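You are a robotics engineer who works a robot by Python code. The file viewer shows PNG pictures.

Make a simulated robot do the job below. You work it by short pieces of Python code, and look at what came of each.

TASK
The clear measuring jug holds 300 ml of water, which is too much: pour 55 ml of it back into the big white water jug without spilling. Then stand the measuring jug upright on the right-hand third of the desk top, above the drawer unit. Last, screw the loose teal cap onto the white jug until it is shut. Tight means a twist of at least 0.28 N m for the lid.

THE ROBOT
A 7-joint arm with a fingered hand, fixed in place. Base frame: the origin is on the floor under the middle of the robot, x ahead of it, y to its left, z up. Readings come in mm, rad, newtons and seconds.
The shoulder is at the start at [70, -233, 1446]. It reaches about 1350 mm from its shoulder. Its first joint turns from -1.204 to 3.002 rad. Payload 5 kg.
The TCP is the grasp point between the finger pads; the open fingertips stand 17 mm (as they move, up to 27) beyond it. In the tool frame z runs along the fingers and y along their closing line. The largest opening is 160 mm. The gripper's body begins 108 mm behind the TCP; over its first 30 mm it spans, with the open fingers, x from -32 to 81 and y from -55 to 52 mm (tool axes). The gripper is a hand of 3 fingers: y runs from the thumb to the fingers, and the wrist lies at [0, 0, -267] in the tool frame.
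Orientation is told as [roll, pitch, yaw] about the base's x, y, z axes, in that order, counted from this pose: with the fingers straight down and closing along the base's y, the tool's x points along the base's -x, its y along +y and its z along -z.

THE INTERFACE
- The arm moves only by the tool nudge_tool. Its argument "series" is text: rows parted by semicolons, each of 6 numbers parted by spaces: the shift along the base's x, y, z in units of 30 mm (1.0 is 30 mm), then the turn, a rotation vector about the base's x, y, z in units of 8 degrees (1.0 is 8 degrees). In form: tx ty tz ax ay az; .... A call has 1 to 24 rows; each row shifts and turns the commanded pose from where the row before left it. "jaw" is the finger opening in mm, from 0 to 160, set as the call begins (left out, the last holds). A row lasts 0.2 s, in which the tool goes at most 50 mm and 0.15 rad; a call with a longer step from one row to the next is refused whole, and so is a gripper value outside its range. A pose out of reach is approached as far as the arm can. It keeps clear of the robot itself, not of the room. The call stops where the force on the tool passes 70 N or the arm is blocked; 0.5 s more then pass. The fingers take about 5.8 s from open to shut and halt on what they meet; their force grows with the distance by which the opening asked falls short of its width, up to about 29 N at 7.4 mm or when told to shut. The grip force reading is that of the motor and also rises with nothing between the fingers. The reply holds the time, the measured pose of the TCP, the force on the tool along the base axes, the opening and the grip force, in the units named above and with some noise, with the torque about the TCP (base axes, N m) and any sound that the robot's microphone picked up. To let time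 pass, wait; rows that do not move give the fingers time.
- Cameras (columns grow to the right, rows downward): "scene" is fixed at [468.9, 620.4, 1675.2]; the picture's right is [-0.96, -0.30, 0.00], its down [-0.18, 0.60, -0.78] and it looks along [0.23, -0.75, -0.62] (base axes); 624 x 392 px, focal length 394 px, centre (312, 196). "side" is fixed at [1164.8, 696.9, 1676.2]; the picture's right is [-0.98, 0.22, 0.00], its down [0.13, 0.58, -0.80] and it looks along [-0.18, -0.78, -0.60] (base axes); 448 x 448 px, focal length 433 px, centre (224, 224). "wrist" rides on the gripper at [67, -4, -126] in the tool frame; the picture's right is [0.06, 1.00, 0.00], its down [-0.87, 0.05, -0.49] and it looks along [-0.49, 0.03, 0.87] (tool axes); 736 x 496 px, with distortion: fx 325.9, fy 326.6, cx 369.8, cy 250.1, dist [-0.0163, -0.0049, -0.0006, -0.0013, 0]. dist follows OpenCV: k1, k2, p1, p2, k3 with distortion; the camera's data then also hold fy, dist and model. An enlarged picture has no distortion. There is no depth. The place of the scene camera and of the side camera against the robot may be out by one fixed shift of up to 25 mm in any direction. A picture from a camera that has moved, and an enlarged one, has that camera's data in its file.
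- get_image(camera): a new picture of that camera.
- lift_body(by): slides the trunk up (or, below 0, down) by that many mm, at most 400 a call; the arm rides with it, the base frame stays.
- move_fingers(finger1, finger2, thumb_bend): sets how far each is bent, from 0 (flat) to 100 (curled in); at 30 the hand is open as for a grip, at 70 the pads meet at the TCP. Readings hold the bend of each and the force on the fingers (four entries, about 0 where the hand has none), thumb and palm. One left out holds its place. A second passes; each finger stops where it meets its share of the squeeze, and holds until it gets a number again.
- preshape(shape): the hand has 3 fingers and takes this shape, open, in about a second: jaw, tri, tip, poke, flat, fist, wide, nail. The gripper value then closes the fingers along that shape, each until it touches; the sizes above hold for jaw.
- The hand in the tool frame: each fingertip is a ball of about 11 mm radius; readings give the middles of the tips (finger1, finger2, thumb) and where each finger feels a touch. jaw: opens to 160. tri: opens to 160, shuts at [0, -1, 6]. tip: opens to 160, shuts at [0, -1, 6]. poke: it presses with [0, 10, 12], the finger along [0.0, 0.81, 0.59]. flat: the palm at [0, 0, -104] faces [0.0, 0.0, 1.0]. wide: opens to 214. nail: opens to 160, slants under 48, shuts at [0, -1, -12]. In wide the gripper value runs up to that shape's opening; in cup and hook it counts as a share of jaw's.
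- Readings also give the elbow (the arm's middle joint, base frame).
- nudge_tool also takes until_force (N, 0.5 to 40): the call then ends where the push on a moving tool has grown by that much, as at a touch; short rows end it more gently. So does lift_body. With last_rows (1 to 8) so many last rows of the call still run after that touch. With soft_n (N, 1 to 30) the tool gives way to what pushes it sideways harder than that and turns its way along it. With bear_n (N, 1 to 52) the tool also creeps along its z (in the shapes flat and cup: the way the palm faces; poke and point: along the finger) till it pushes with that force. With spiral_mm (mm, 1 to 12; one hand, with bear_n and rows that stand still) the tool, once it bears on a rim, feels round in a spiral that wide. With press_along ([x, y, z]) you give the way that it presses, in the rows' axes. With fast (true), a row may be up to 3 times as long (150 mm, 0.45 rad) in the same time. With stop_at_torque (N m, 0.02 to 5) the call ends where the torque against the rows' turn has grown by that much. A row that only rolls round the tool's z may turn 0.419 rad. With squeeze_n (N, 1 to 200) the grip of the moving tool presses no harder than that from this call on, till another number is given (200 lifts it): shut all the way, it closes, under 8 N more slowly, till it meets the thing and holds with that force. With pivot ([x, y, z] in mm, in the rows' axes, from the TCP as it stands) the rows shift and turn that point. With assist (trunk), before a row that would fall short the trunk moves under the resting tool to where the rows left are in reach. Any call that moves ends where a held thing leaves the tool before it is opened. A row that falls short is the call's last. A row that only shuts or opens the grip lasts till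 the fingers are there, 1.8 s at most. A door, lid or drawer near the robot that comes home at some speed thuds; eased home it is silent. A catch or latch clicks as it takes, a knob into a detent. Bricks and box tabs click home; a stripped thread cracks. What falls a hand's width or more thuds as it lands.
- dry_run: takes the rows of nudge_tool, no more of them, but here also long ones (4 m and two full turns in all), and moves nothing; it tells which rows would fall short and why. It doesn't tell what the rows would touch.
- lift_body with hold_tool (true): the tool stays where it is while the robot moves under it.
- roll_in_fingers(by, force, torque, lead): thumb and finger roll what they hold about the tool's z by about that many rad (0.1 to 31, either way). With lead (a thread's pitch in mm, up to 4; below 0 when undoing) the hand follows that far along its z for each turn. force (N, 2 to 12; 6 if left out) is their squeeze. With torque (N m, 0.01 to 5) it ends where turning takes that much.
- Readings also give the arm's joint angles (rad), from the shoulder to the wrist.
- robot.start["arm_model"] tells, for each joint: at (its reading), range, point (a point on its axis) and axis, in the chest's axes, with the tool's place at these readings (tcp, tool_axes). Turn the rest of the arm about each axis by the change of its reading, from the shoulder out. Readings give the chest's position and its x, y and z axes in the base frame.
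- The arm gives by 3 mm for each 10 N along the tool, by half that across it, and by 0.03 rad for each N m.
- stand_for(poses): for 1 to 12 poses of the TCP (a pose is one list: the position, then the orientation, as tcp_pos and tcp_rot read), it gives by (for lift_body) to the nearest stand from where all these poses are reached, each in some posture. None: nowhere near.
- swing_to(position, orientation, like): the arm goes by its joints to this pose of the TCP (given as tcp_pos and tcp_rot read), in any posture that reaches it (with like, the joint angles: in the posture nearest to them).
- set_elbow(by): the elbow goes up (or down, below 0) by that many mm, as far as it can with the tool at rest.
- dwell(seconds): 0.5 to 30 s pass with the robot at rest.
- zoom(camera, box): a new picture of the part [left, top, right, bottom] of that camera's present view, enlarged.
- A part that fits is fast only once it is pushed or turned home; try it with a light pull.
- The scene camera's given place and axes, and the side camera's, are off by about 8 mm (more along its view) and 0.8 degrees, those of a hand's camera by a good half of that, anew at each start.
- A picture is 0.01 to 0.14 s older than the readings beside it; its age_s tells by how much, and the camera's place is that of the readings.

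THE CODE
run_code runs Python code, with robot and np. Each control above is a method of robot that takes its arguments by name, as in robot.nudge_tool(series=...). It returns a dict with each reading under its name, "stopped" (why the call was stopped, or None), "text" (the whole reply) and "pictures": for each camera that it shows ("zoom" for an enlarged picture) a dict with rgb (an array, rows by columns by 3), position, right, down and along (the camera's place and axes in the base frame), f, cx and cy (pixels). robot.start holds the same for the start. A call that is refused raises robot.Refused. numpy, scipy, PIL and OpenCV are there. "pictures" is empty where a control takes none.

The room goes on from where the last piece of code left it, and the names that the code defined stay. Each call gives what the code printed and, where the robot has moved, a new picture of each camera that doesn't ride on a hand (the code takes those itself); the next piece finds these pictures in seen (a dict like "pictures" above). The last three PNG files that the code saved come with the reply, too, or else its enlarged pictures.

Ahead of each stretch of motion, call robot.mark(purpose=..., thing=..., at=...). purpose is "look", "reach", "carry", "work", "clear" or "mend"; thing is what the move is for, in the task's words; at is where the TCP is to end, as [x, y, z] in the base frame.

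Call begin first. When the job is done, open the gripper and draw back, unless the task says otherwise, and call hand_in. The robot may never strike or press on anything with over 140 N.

Request:
begin()

```text
The code runs in /workdir/runs/start0.
t: 0.0
tcp_pos: [420.3, -552.8, 1323.4]
tcp_rot: [0.0, 0.003, 0.0]
ft_force: [0.6, 0.0, -0.6]
torque: [-0.02, 0.01, -0.01]
grip_width: 160.2
grip_force: 0.0
shape: jaw
bend: [30.0, 30.0, 30.0]
finger forces: [0.0, 0.1, 0.0, 0.1, 0.1, 0.0]
fingertips: [[14.4, 89.5, 7.3], [-14.8, 89.5, 7.0], [0.1, -91.9, 5.4]]
joint angles: [0.293, 2.169, -0.133, 2.328, -1.293, 0.539, 0.703]
elbow: [14.0, -700.9, 1756.6]
trunk travel left (down, up): [-836.0, 104.0]
chest position: [1.8, -7.6, 1445.0]
chest axes: [[1.0, -0.0002, -0.0014], [0.0002, 1.0, 0.0056], [0.0014, -0.0056, 1.0]]
at 0 s; pictures: scene, side
```

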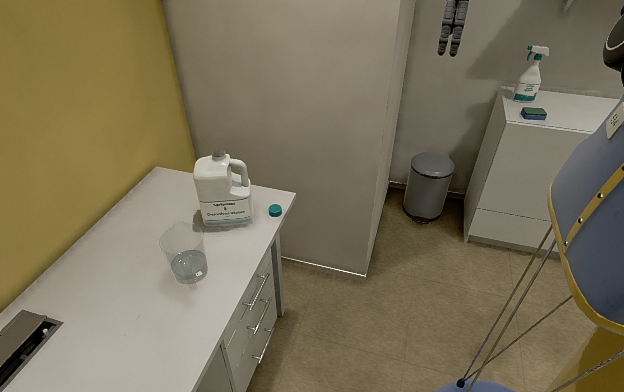

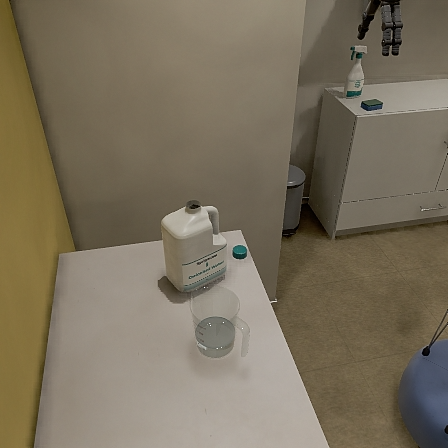

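```python
from PIL import Image
print(robot.start.keys())
for k,v in robot.start.items():
    if k not in('pictures','text'): print(k,v)
for c,p in robot.start['pictures'].items():
    print(c,{k:v for k,v in p.items() if k!='rgb'})
z1=robot.zoom(camera='scene',box=[140,135,300,295])
z2=robot.zoom(camera='side',box=[130,190,310,370])
print(z1['text'])
for z in (z1,z2):
    p=z['pictures']['zoom'];print(p['rgb'].shape,{k:v for k,v in p.items() if k!='rgb'})
```

```text
dict_keys(['stopped', 'text', 't', 'tcp_pos', 'tcp_rot', 'ft_force', 'torque', 'grip_width', 'grip_force', 'shape', 'bend', 'finger forces', 'fingertips', 'joint angles', 'elbow', 'trunk travel left (down, up)', 'chest position', 'chest axes', 'pictures', 'arm_model'])
stopped None
t 0.0
tcp_pos [420.3, -552.8, 1323.4]
tcp_rot [0.0, 0.003, 0.0]
ft_force [0.6, 0.0, -0.6]
torque [-0.02, 0.01, -0.01]
grip_width 160.2
grip_force 0.0
shape jaw
bend [30.0, 30.0, 30.0]
finger forces [0.0, 0.1, 0.0, 0.1, 0.1, 0.0]
fingertips [[14.4, 89.5, 7.3], [-14.8, 89.5, 7.0], [0.1, -91.9, 5.4]]
joint angles [0.293, 2.169, -0.133, 2.328, -1.293, 0.539, 0.703]
elbow [14.0, -700.9, 1756.6]
trunk travel left (down, up) [-836.0, 104.0]
chest position [1.8, -7.6, 1445.0]
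chest axes [[1.0, -0.0002, -0.0014], [0.0002, 1.0, 0.0056], [0.0014, -0.0056, 1.0]]
arm_model {'at': [0.29374, 2.16927, -0.13247, 2.32792, -1.29277, 0.53966, 0.70302], 'range': [[-1.15192, 2.96706], [-0.40143, 2.56563], [-2.56563, 2.56563], [0.03491, 2.51327], [-1.46608, 1.46608], [-2.00713, 2.00713], [-3.00197, 3.00197]], 'point': [[67.9, -137.2, 1.4], [67.9, -225.1, 1.9], [40.3, -363.8, 93.5], [12.8, -690.2, 314.1], [383.6, -497.4, 232.3], [415.1, -535.2, 151.9], [415.2, -535.8, 96.9]], 'axis': [[0.0, -1.0, 0.0056], [-0.9567, -0.0016, -0.2909], [-0.1639, -0.8232, 0.5436], [-0.1119, 0.563, 0.8189], [0.5541, -0.6487, 0.5217], [0.7625, 0.647, -0.0054], [0.0019, -0.0105, -0.9999]], 'slides': [False, False, False, False, False, False, False], 'tcp': [415.6, -538.0, -114.8], 'tool_axes': [[-1.0, -0.0006, -0.0019], [-0.0005, 0.9999, -0.0105], [0.0019, -0.0105, -0.9999]]}
scene {'position': array([ 468.9,  620.4, 1675.2]), 'right': array([-0.9554, -0.2952,  0.    ]), 'down': array([-0.184 ,  0.5954, -0.7821]), 'along': array([ 0.2308, -0.7472, -0.6232]), 'f': 394.1, 'cx': 312.0, 'cy': 196.0, 'age_s': 0.106}
wrist {'position': array([ 352.5, -556. , 1450. ]), 'right': array([-6.25e-02,  9.98e-01, -7.00e-04]), 'down': array([0.8695, 0.0548, 0.4909]), 'along': array([ 0.49  ,  0.0302, -0.8713]), 'f': 325.9, 'cx': 369.8, 'cy': 250.1, 'fy': 326.6, 'dist': array([-0.0163, -0.0049, -0.0006, -0.0013,  0.    ]), 'model': 'radial', 'age_s': 0.095}
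side {'position': array([1164.8,  696.9, 1676.2]), 'right': array([-0.9755,  0.2198,  0.    ]), 'down': array([ 0.1312,  0.5823, -0.8023]), 'along': array([-0.1764, -0.7827, -0.5969]), 'f': 433.1, 'cx': 224.0, 'cy': 224.0, 'age_s': 0.113}
2.45 times; it has an f, cx and cy of its own
(392, 624, 3) {'position': array([ 468.9,  620.4, 1675.2]), 'right': array([-0.9554, -0.2952,  0.    ]), 'down': array([-0.184 ,  0.5954, -0.7821]), 'along': array([ 0.2308, -0.7472, -0.6232]), 'f': 965.4, 'cx': 537.4, 'cy': 149.4, 'age_s': 0.106}
(448, 448, 3) {'position': array([1164.8,  696.9, 1676.2]), 'right': array([-0.9755,  0.2198,  0.    ]), 'down': array([ 0.1312,  0.5823, -0.8023]), 'along': array([-0.1764, -0.7827, -0.5969]), 'f': 1077.8, 'cx': 234.0, 'cy': 84.6, 'age_s': 0.113}
at 0 s; pictures: 002_zoom.png, 003_zoom.png
```

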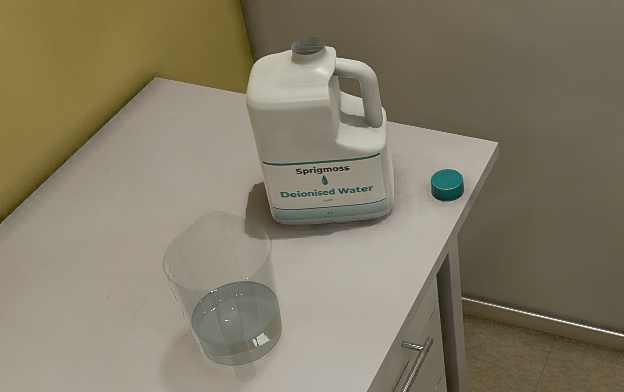

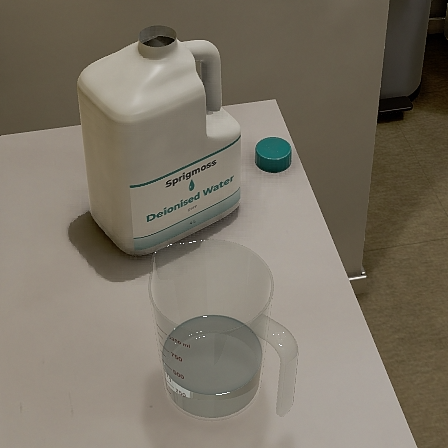

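```python
import cv2
def sv(p,name,s=1):
    im=Image.fromarray(p['rgb'])
    if s!=1: im=im.resize((int(im.width*s),int(im.height*s)),Image.BICUBIC)
    im.save(name)
def Z(cam,box):
    return robot.zoom(camera=cam,box=box)['pictures']['zoom']
a=Z('scene',[140,215,240,290]);b=Z('side',[180,280,260,360])
w=robot.get_image(camera='wrist')['pictures']['wrist']
sv(a,'a.png',2);sv(b,'b.png',2);sv(w,'w.png')
for p in (a,b):print({k:v for k,v in p.items() if k in('f','cx','cy')},p['rgb'].shape)
```

```text
{'f': 2059.6, 'cx': 949.7, 'cy': -99.3} (392, 624, 3)
{'f': 2425.2, 'cx': 246.4, 'cy': -313.6} (448, 448, 3)
at 0 s; pictures: a.png, b.png, w.png
```

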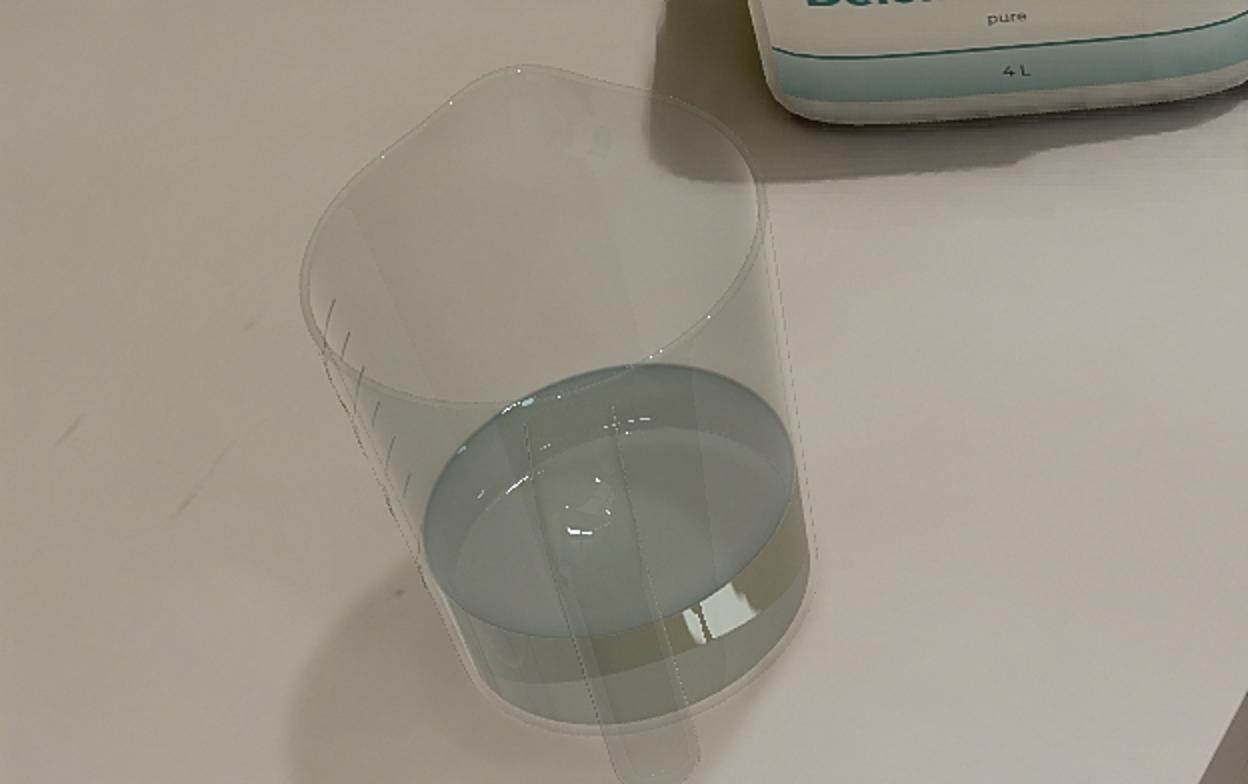

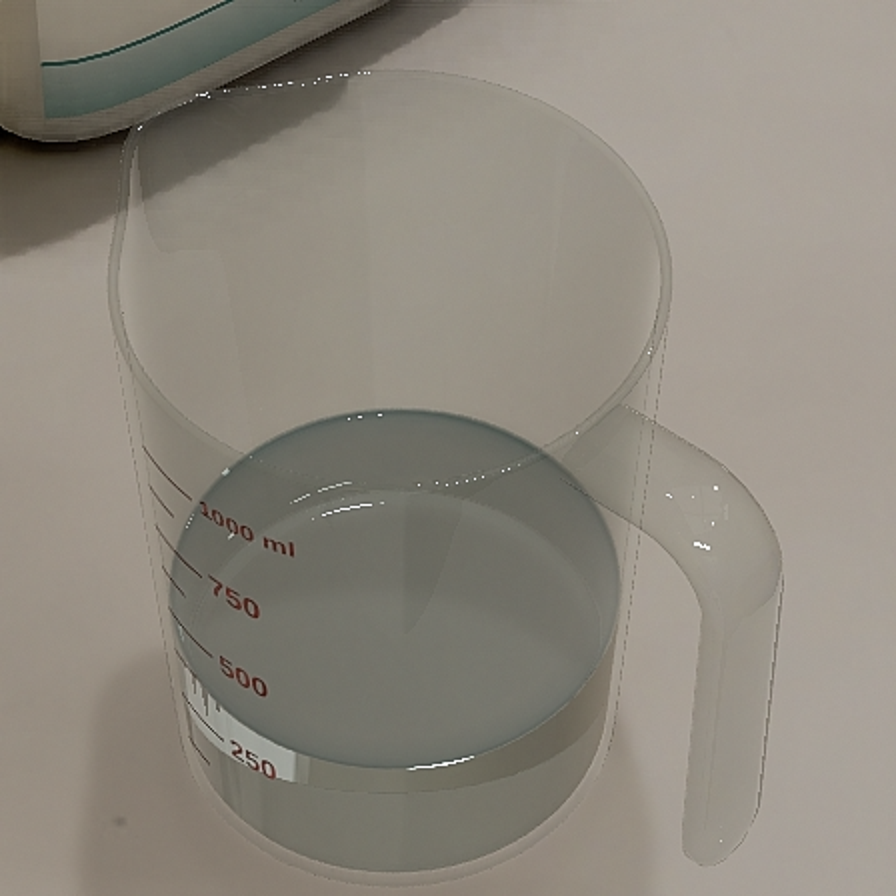

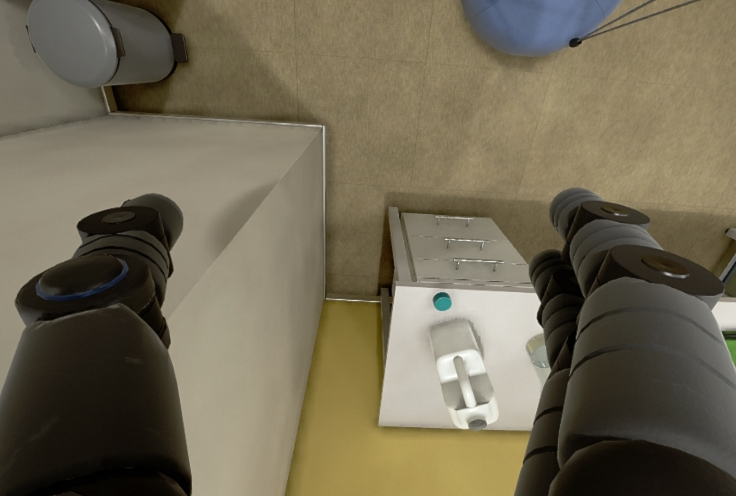

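```python
c=Z('scene',[185,140,265,190]);d=Z('side',[160,190,235,265])
e=Z('wrist',[370,265,570,445])
sv(c,'a.png',2);sv(d,'b.png',2);sv(e,'w.png',2)
for p in (c,d,e):print({k:v for k,v in p.items() if k!='rgb'},p['rgb'].shape)
```

```text
{'position': array([ 468.9,  620.4, 1675.2]), 'right': array([-0.9554, -0.2952,  0.    ]), 'down': array([-0.184 ,  0.5954, -0.7821]), 'along': array([ 0.2308, -0.7472, -0.6232]), 'f': 3073.7, 'cx': 990.6, 'cy': 437.8, 'age_s': 0.106} (392, 624, 3)
{'position': array([1164.8,  696.9, 1676.2]), 'right': array([-0.9755,  0.2198,  0.    ]), 'down': array([ 0.1312,  0.5823, -0.8023]), 'along': array([-0.1764, -0.7827, -0.5969]), 'f': 2586.8, 'cx': 382.3, 'cy': 203.1, 'age_s': 0.113} (448, 448, 3)
{'position': array([ 352.5, -556. , 1450. ]), 'right': array([-6.25e-02,  9.98e-01, -7.00e-04]), 'down': array([0.8695, 0.0548, 0.4909]), 'along': array([ 0.49  ,  0.0302, -0.8713]), 'f': 887.9, 'cx': 89.7, 'cy': -40.6, 'age_s': 0.095} (499, 736, 3)
at 0 s; pictures: a.png, b.png, w.png
```

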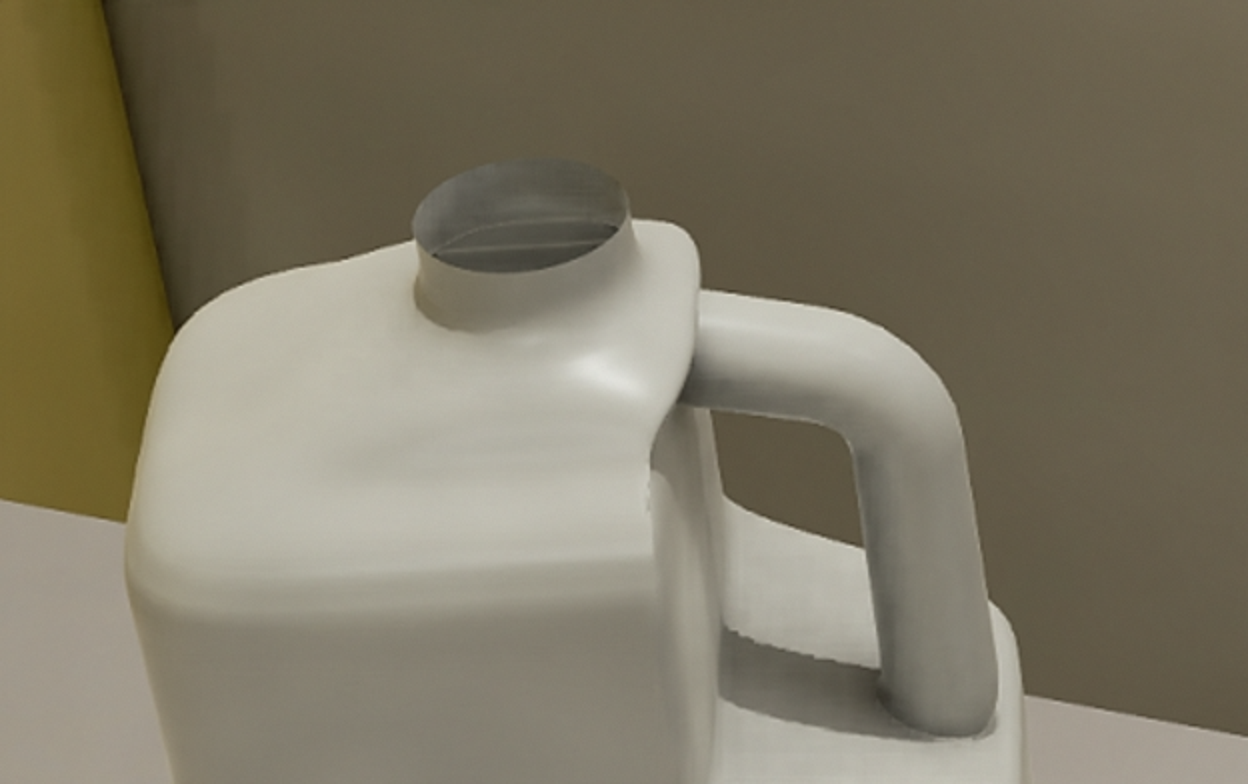

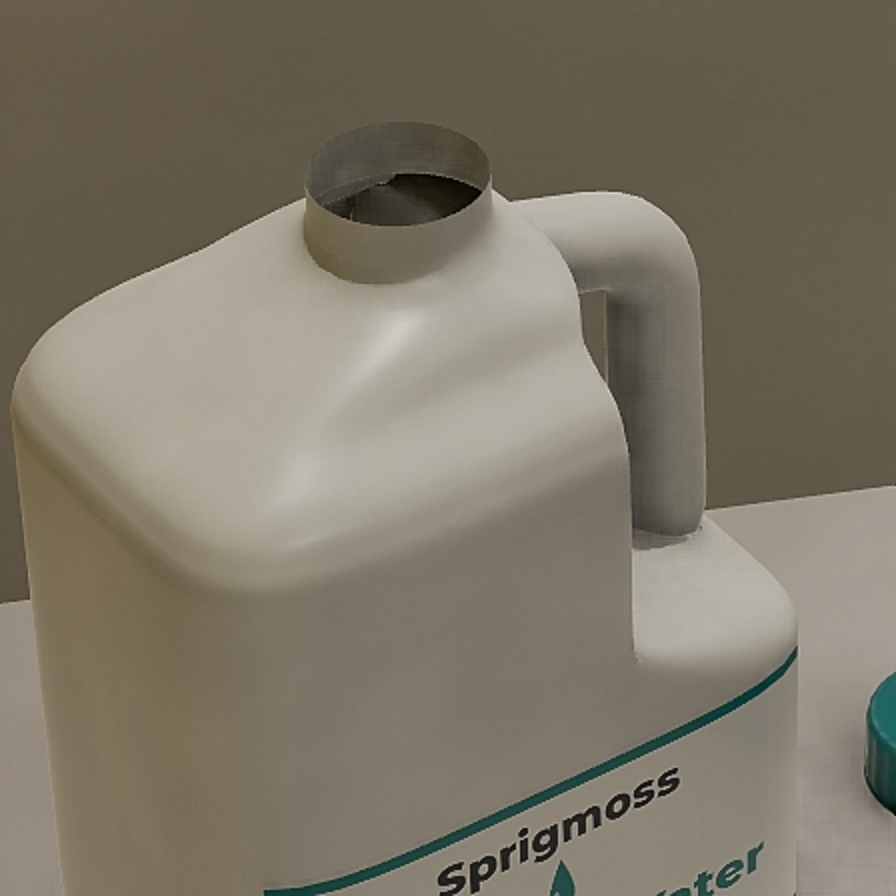

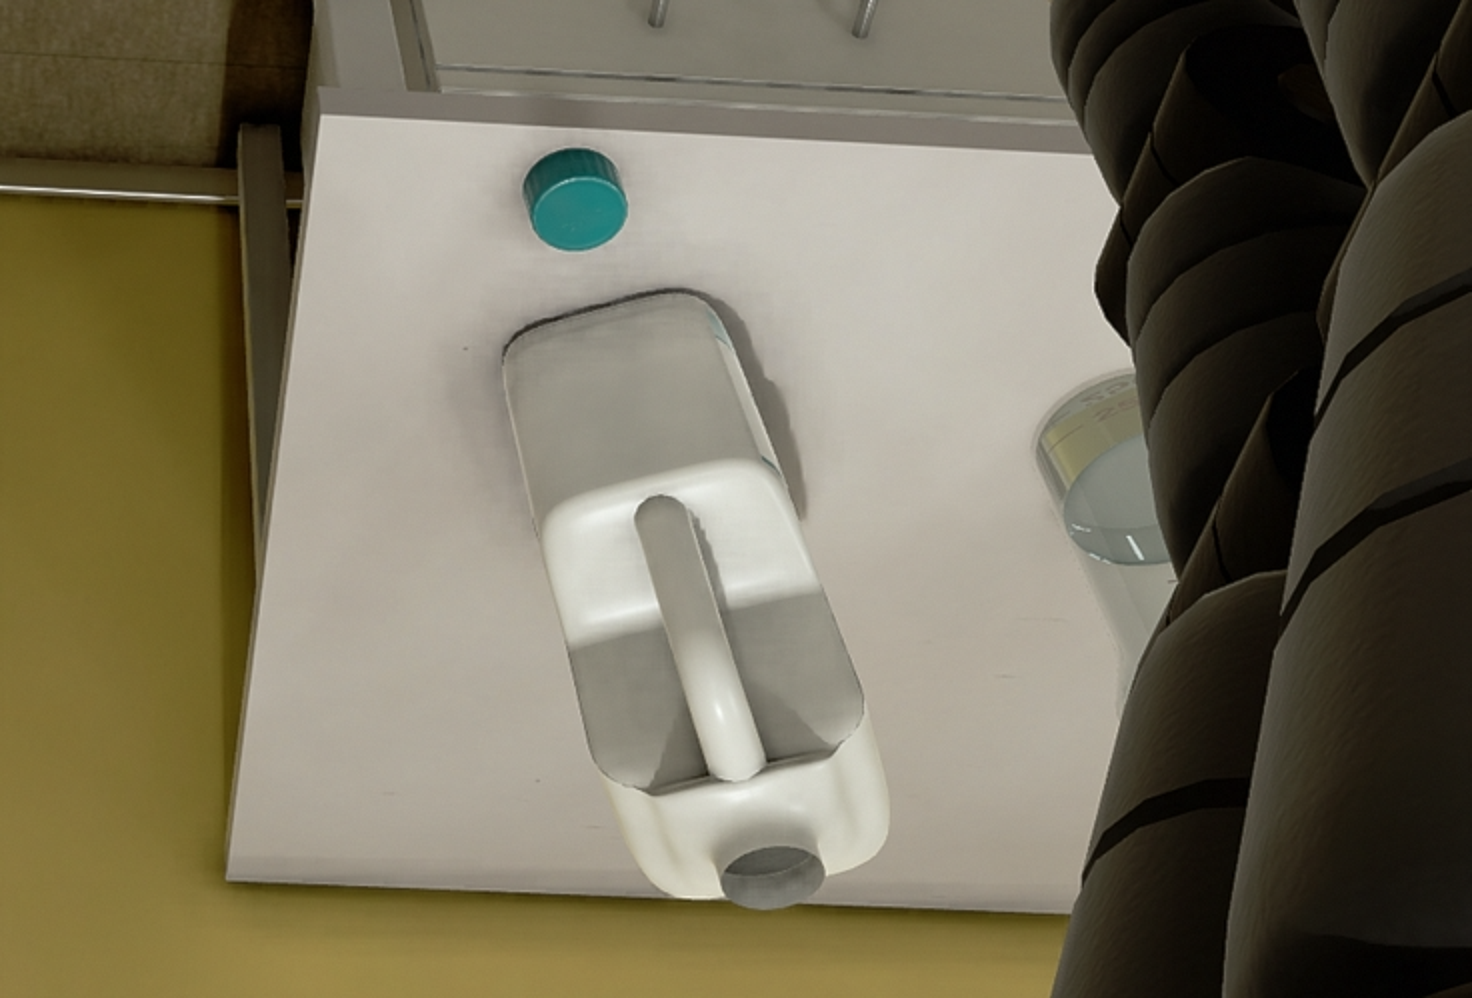

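```python
f_=Z('scene',[235,180,315,230]);g=Z('side',[205,215,280,290])
h=Z('wrist',[385,270,485,340])
sv(f_,'a2.png',2);sv(g,'b2.png',2);sv(h,'w2.png',2)
for p in (f_,g,h):print({k:v for k,v in p.items() if k in('f','cx','cy')},p['rgb'].shape)
```

```text
{'f': 3073.7, 'cx': 600.6, 'cy': 125.8} (392, 624, 3)
{'f': 2586.8, 'cx': 113.5, 'cy': 53.8} (448, 448, 3)
{'f': 2312.5, 'cx': -97.1, 'cy': -140.9} (499, 736, 3)
at 0 s; pictures: a2.png, b2.png, w2.png
```

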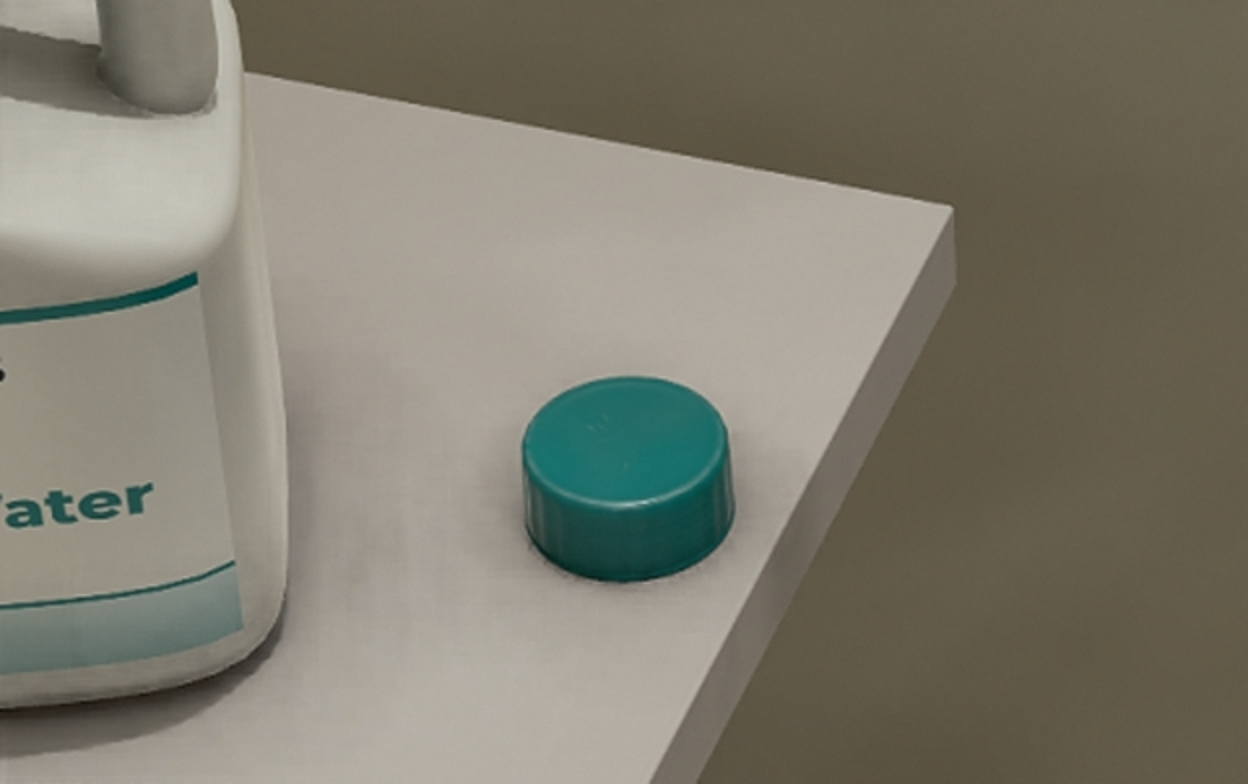

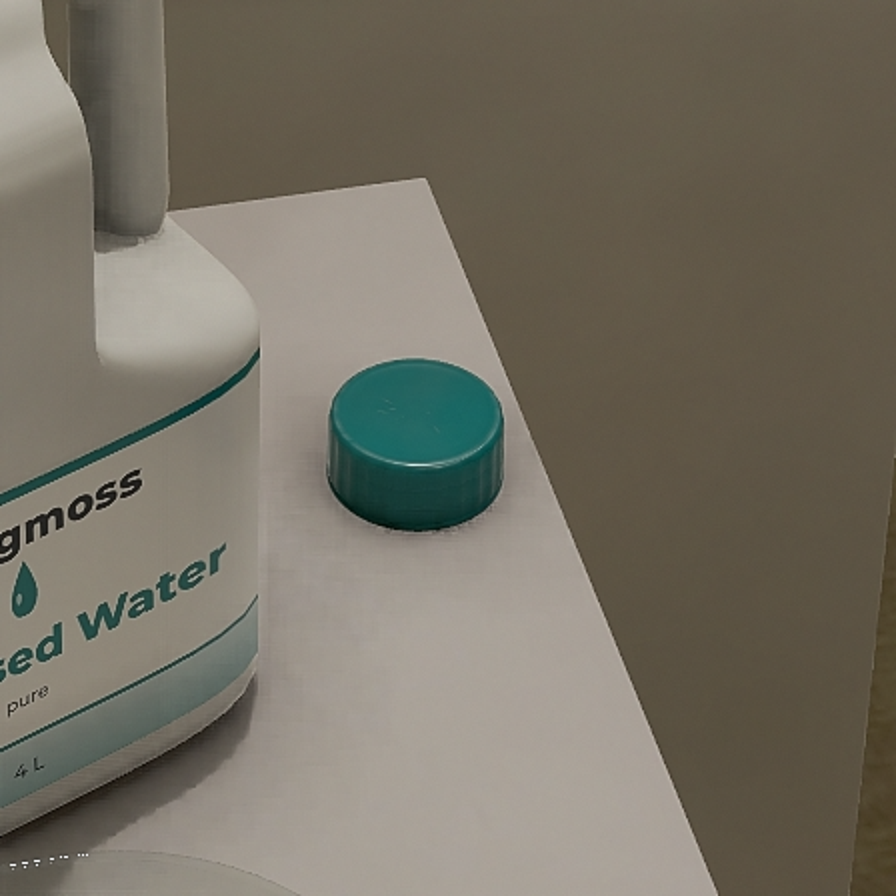

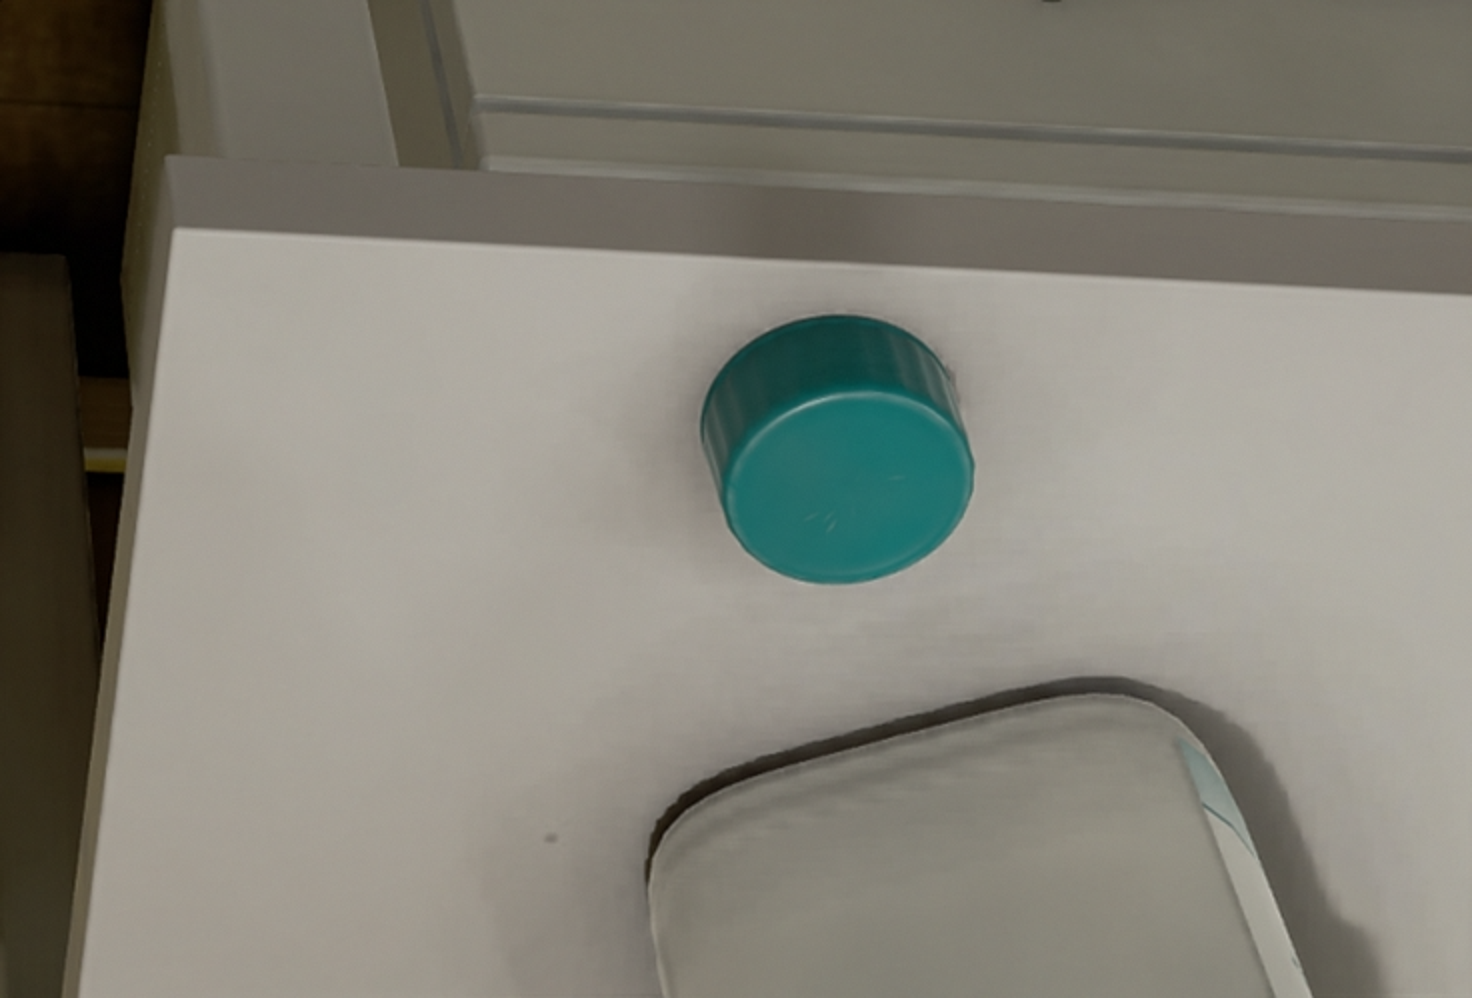

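```python
from scipy.spatial.transform import Rotation as Rot
from scipy.optimize import least_squares
np.set_printoptions(precision=2,suppress=True,linewidth=150)
def ray(p,u,v,s=1):
    u/=s;v/=s
    d=p['along']+p['right']*(u-p['cx'])/p['f']+p['down']*(v-p['cy'])/p.get('fy',p['f'])
    return np.array(p['position'],float),d/np.linalg.norm(d)
def tri(rs):
    A=np.zeros((3,3));B=np.zeros(3)
    for o,d in rs:
        M=np.eye(3)-np.outer(d,d);A+=M;B+=M@o
    X=np.linalg.solve(A,B)
    return X,[round(float(np.linalg.norm(np.cross(X-o,d))),1) for o,d in rs]
def onz(r,z):
    o,d=r;return o+d*(z-o[2])/d[2]
z1p=z1['pictures']['zoom'];z2p=z2['pictures']['zoom']
pts={'corner':[ray(f_,952,207,2),ray(g,426,178,2),ray(h,174,229,2)],
'cap':[ray(f_,626,441,2),ray(g,416,413,2),ray(h,848,487,2)],
'neck':[ray(c,521.5,215.5,2),ray(d,398.5,174,2),ray(e,772,877,2)],
'back':[ray(z1p,157,77),ray(robot.start['pictures']['side'],59.5,253.5),ray(e,227,880,2)]}
for k,r in pts.items(): print(k,tri(r),tri(r[:2]))
i1=Z('scene',[410,0,500,60]);i2=Z('side',[345,0,420,75])
sv(i1,'a.png',2);sv(i2,'b.png',2)
j1=Z('scene',[120,140,200,190]);j2=Z('side',[30,220,105,295])
Image.fromarray(np.hstack([np.pad(j1['rgb'],((0,56),(0,0),(0,0))),j2['rgb']])).save('w.png')
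```

```text
corner (array([ 851.25, -457.1 ,  765.69]), [15.5, 6.4, 10.0]) (array([ 854.43, -429.23,  790.8 ]), [6.1, 6.1])
cap (array([ 885.79, -331.44,  786.17]), [14.0, 5.5, 9.3]) (array([ 888.13, -310.95,  807.19]), [6.1, 6.1])
neck (array([1035.56, -271.41, 1018.41]), [11.1, 3.8, 8.4]) (array([1034.46, -255.51, 1032.97]), [3.9, 3.9])
back (array([1451.39, -457.15,  766.76]), [11.4, 3.1, 9.1]) (array([1443.1 , -437.29,  786.65]), [3.6, 3.6])
at 0 s; pictures: a.png, b.png, w.png
```

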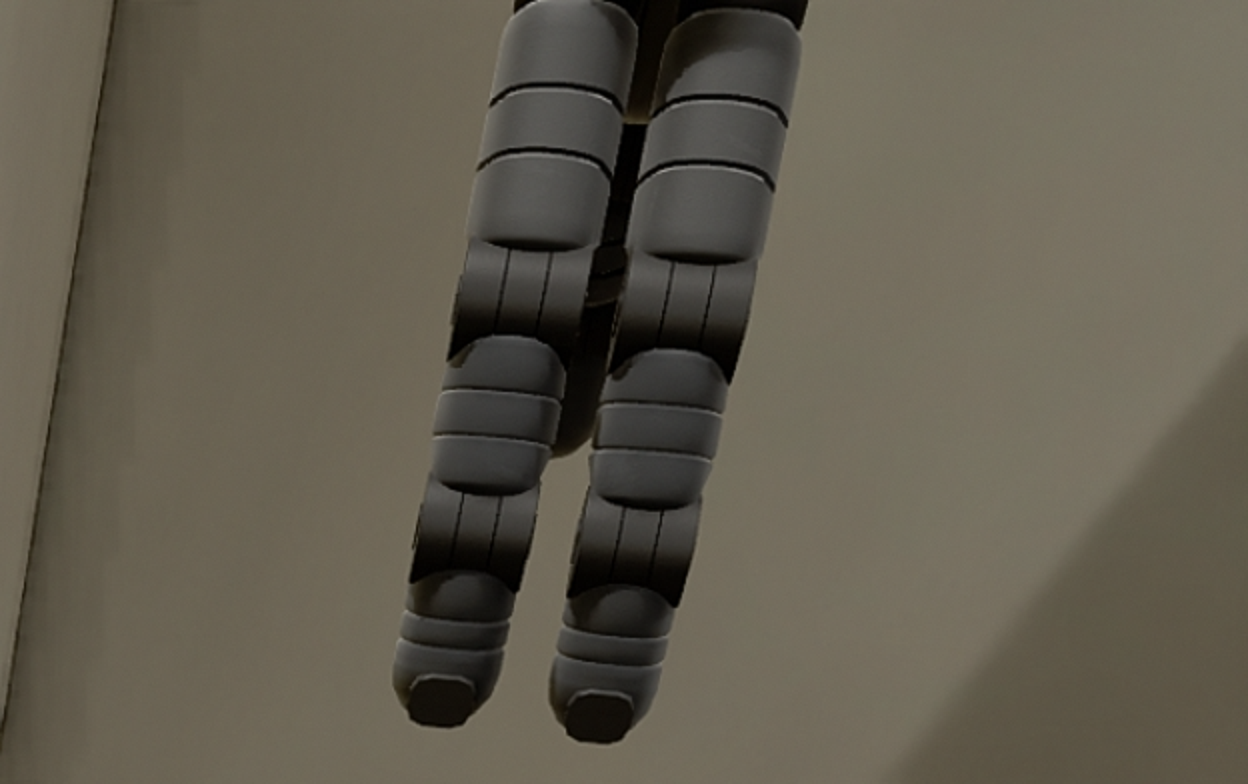

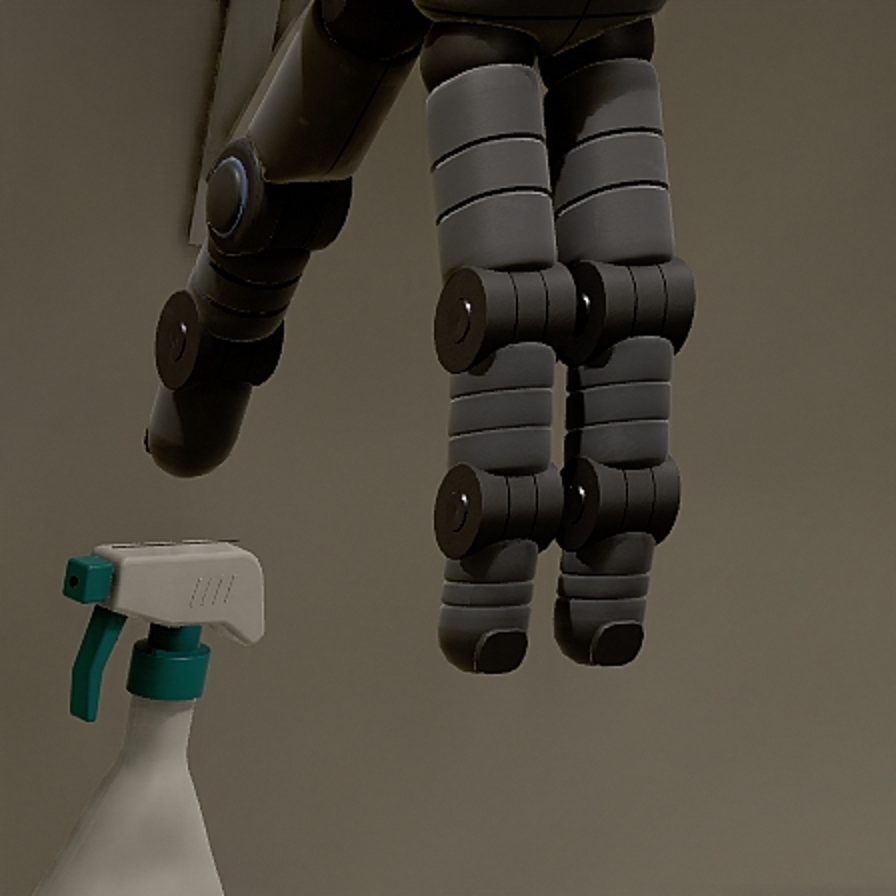

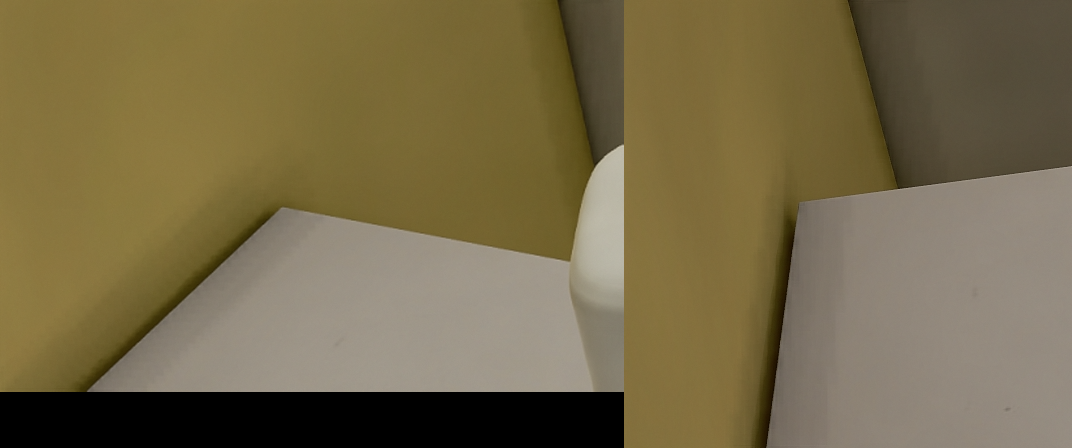

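```python
k1=Z('scene',[225,250,385,380]);k2=Z('wrist',[300,105,540,290]);k3=Z('side',[250,80,448,320])
sv(k1,'a.png',2);sv(k2,'b.png',2);sv(k3,'w.png',2)
```

```text
at 0 s; pictures: a.png, b.png, w.png
```

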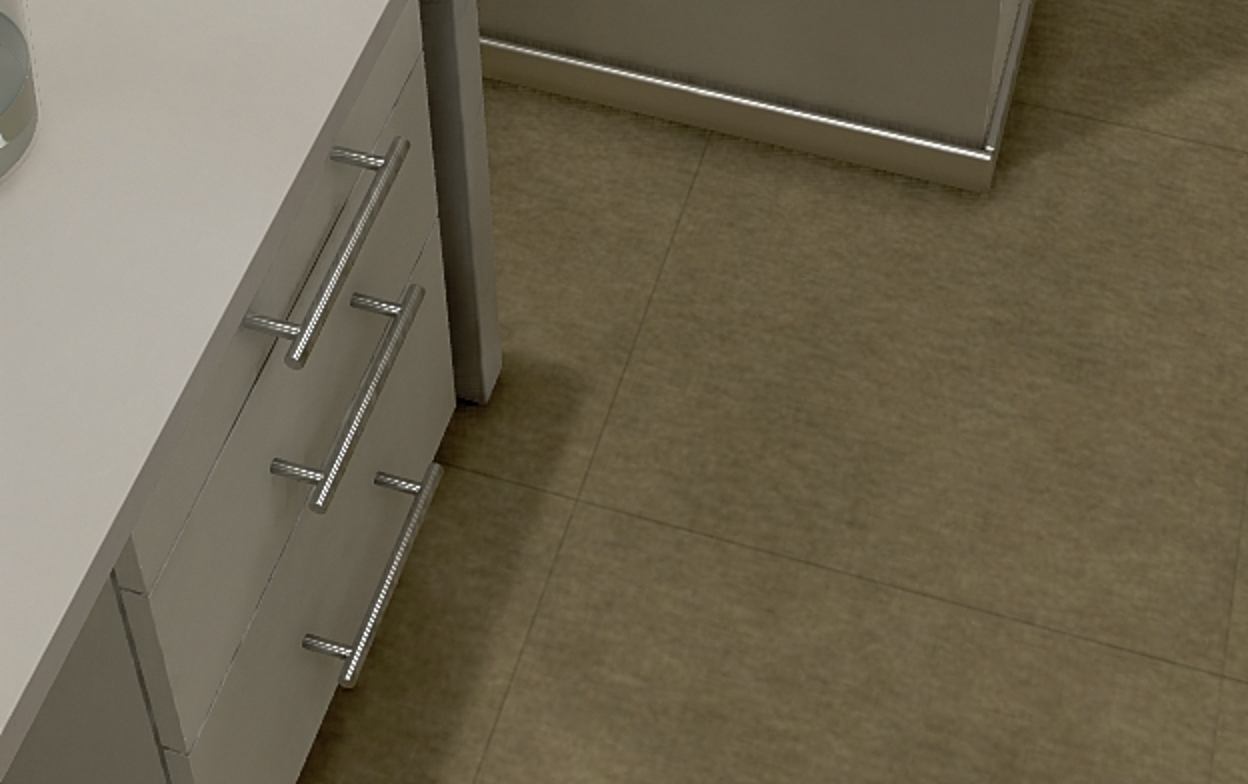

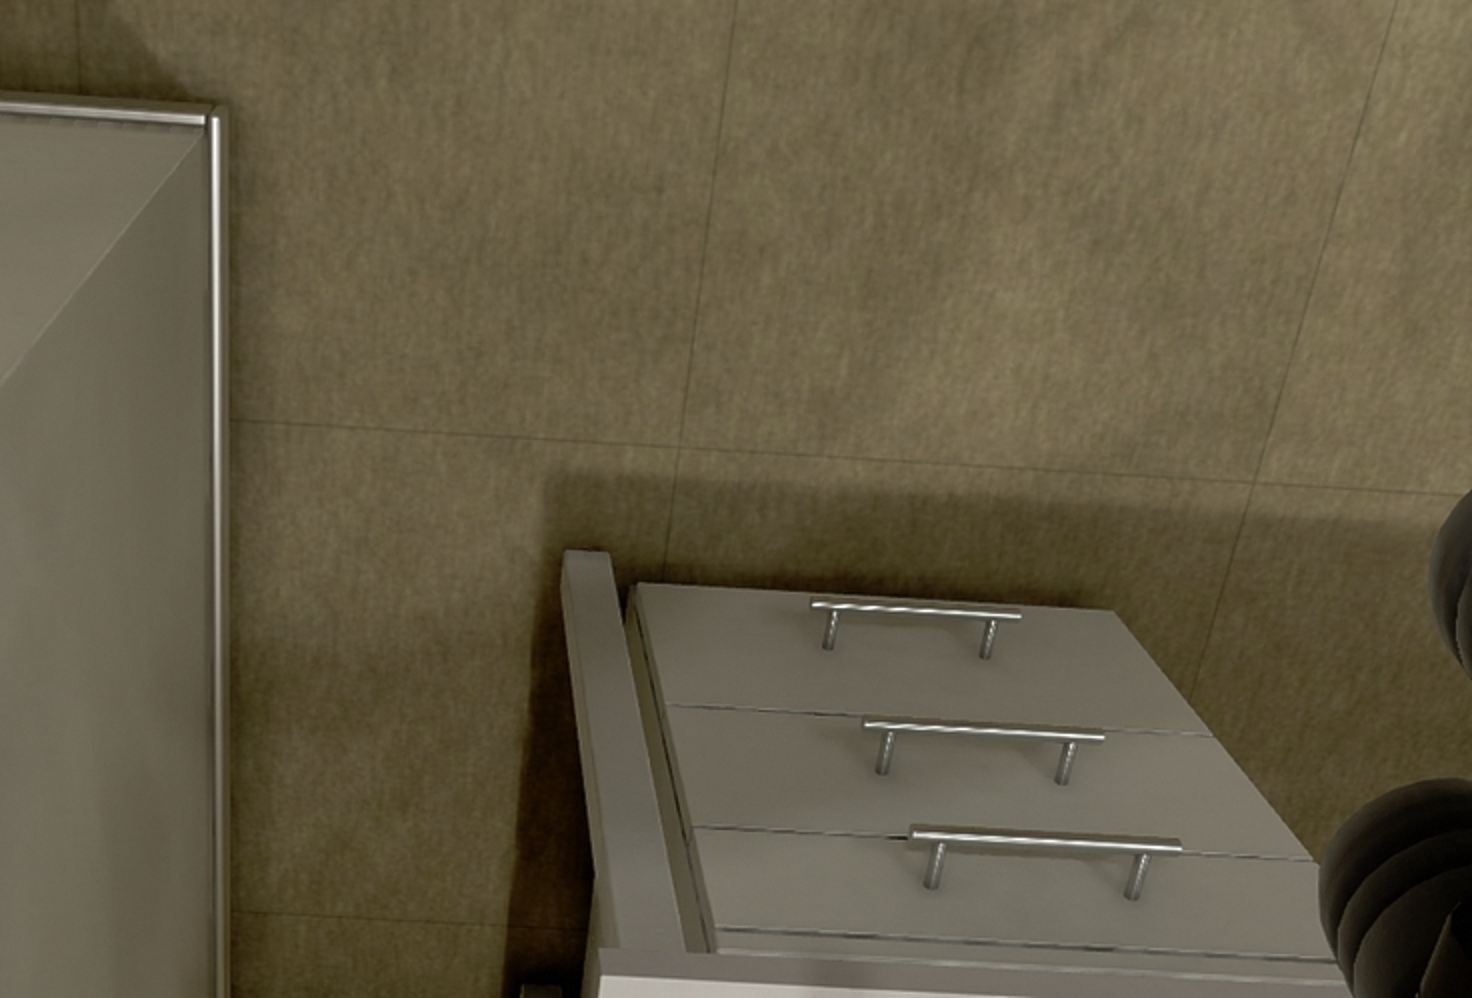

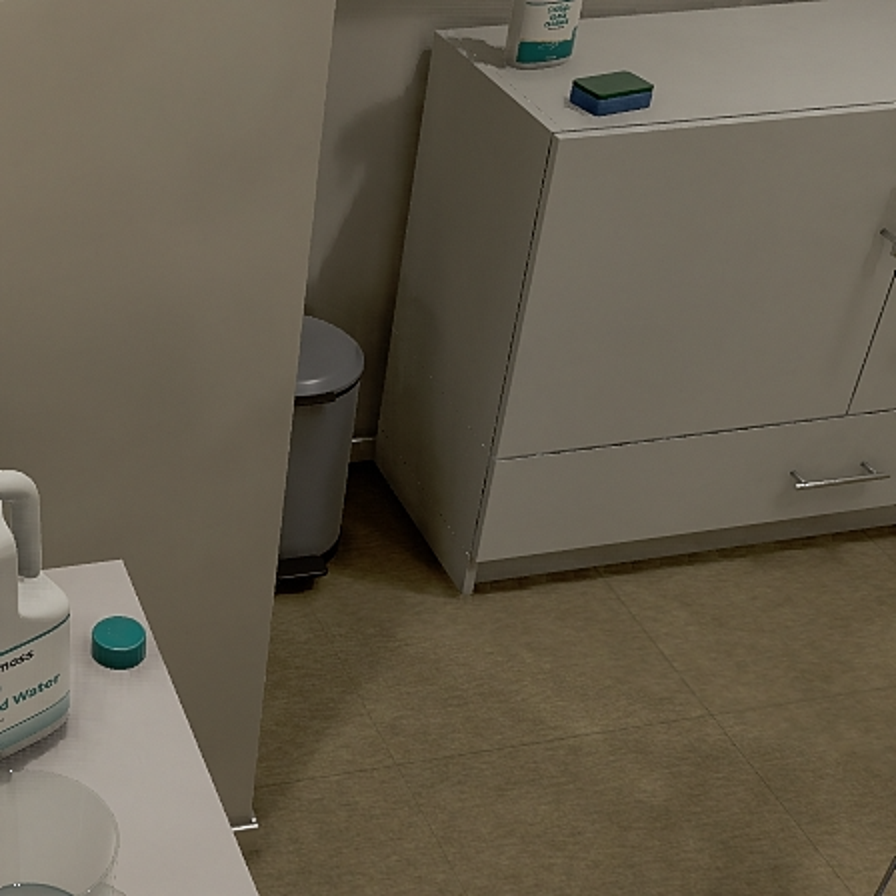

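```python
l1=Z('scene',[470,70,580,140]);l2=Z('side',[315,50,395,130]);l3=Z('scene',[0,150,320,392])
sv(l1,'a2.png',2);sv(l2,'b2.png',2);sv(l3,'w2.png',2)
```

```text
at 0 s; pictures: a2.png, b2.png, w2.png
```

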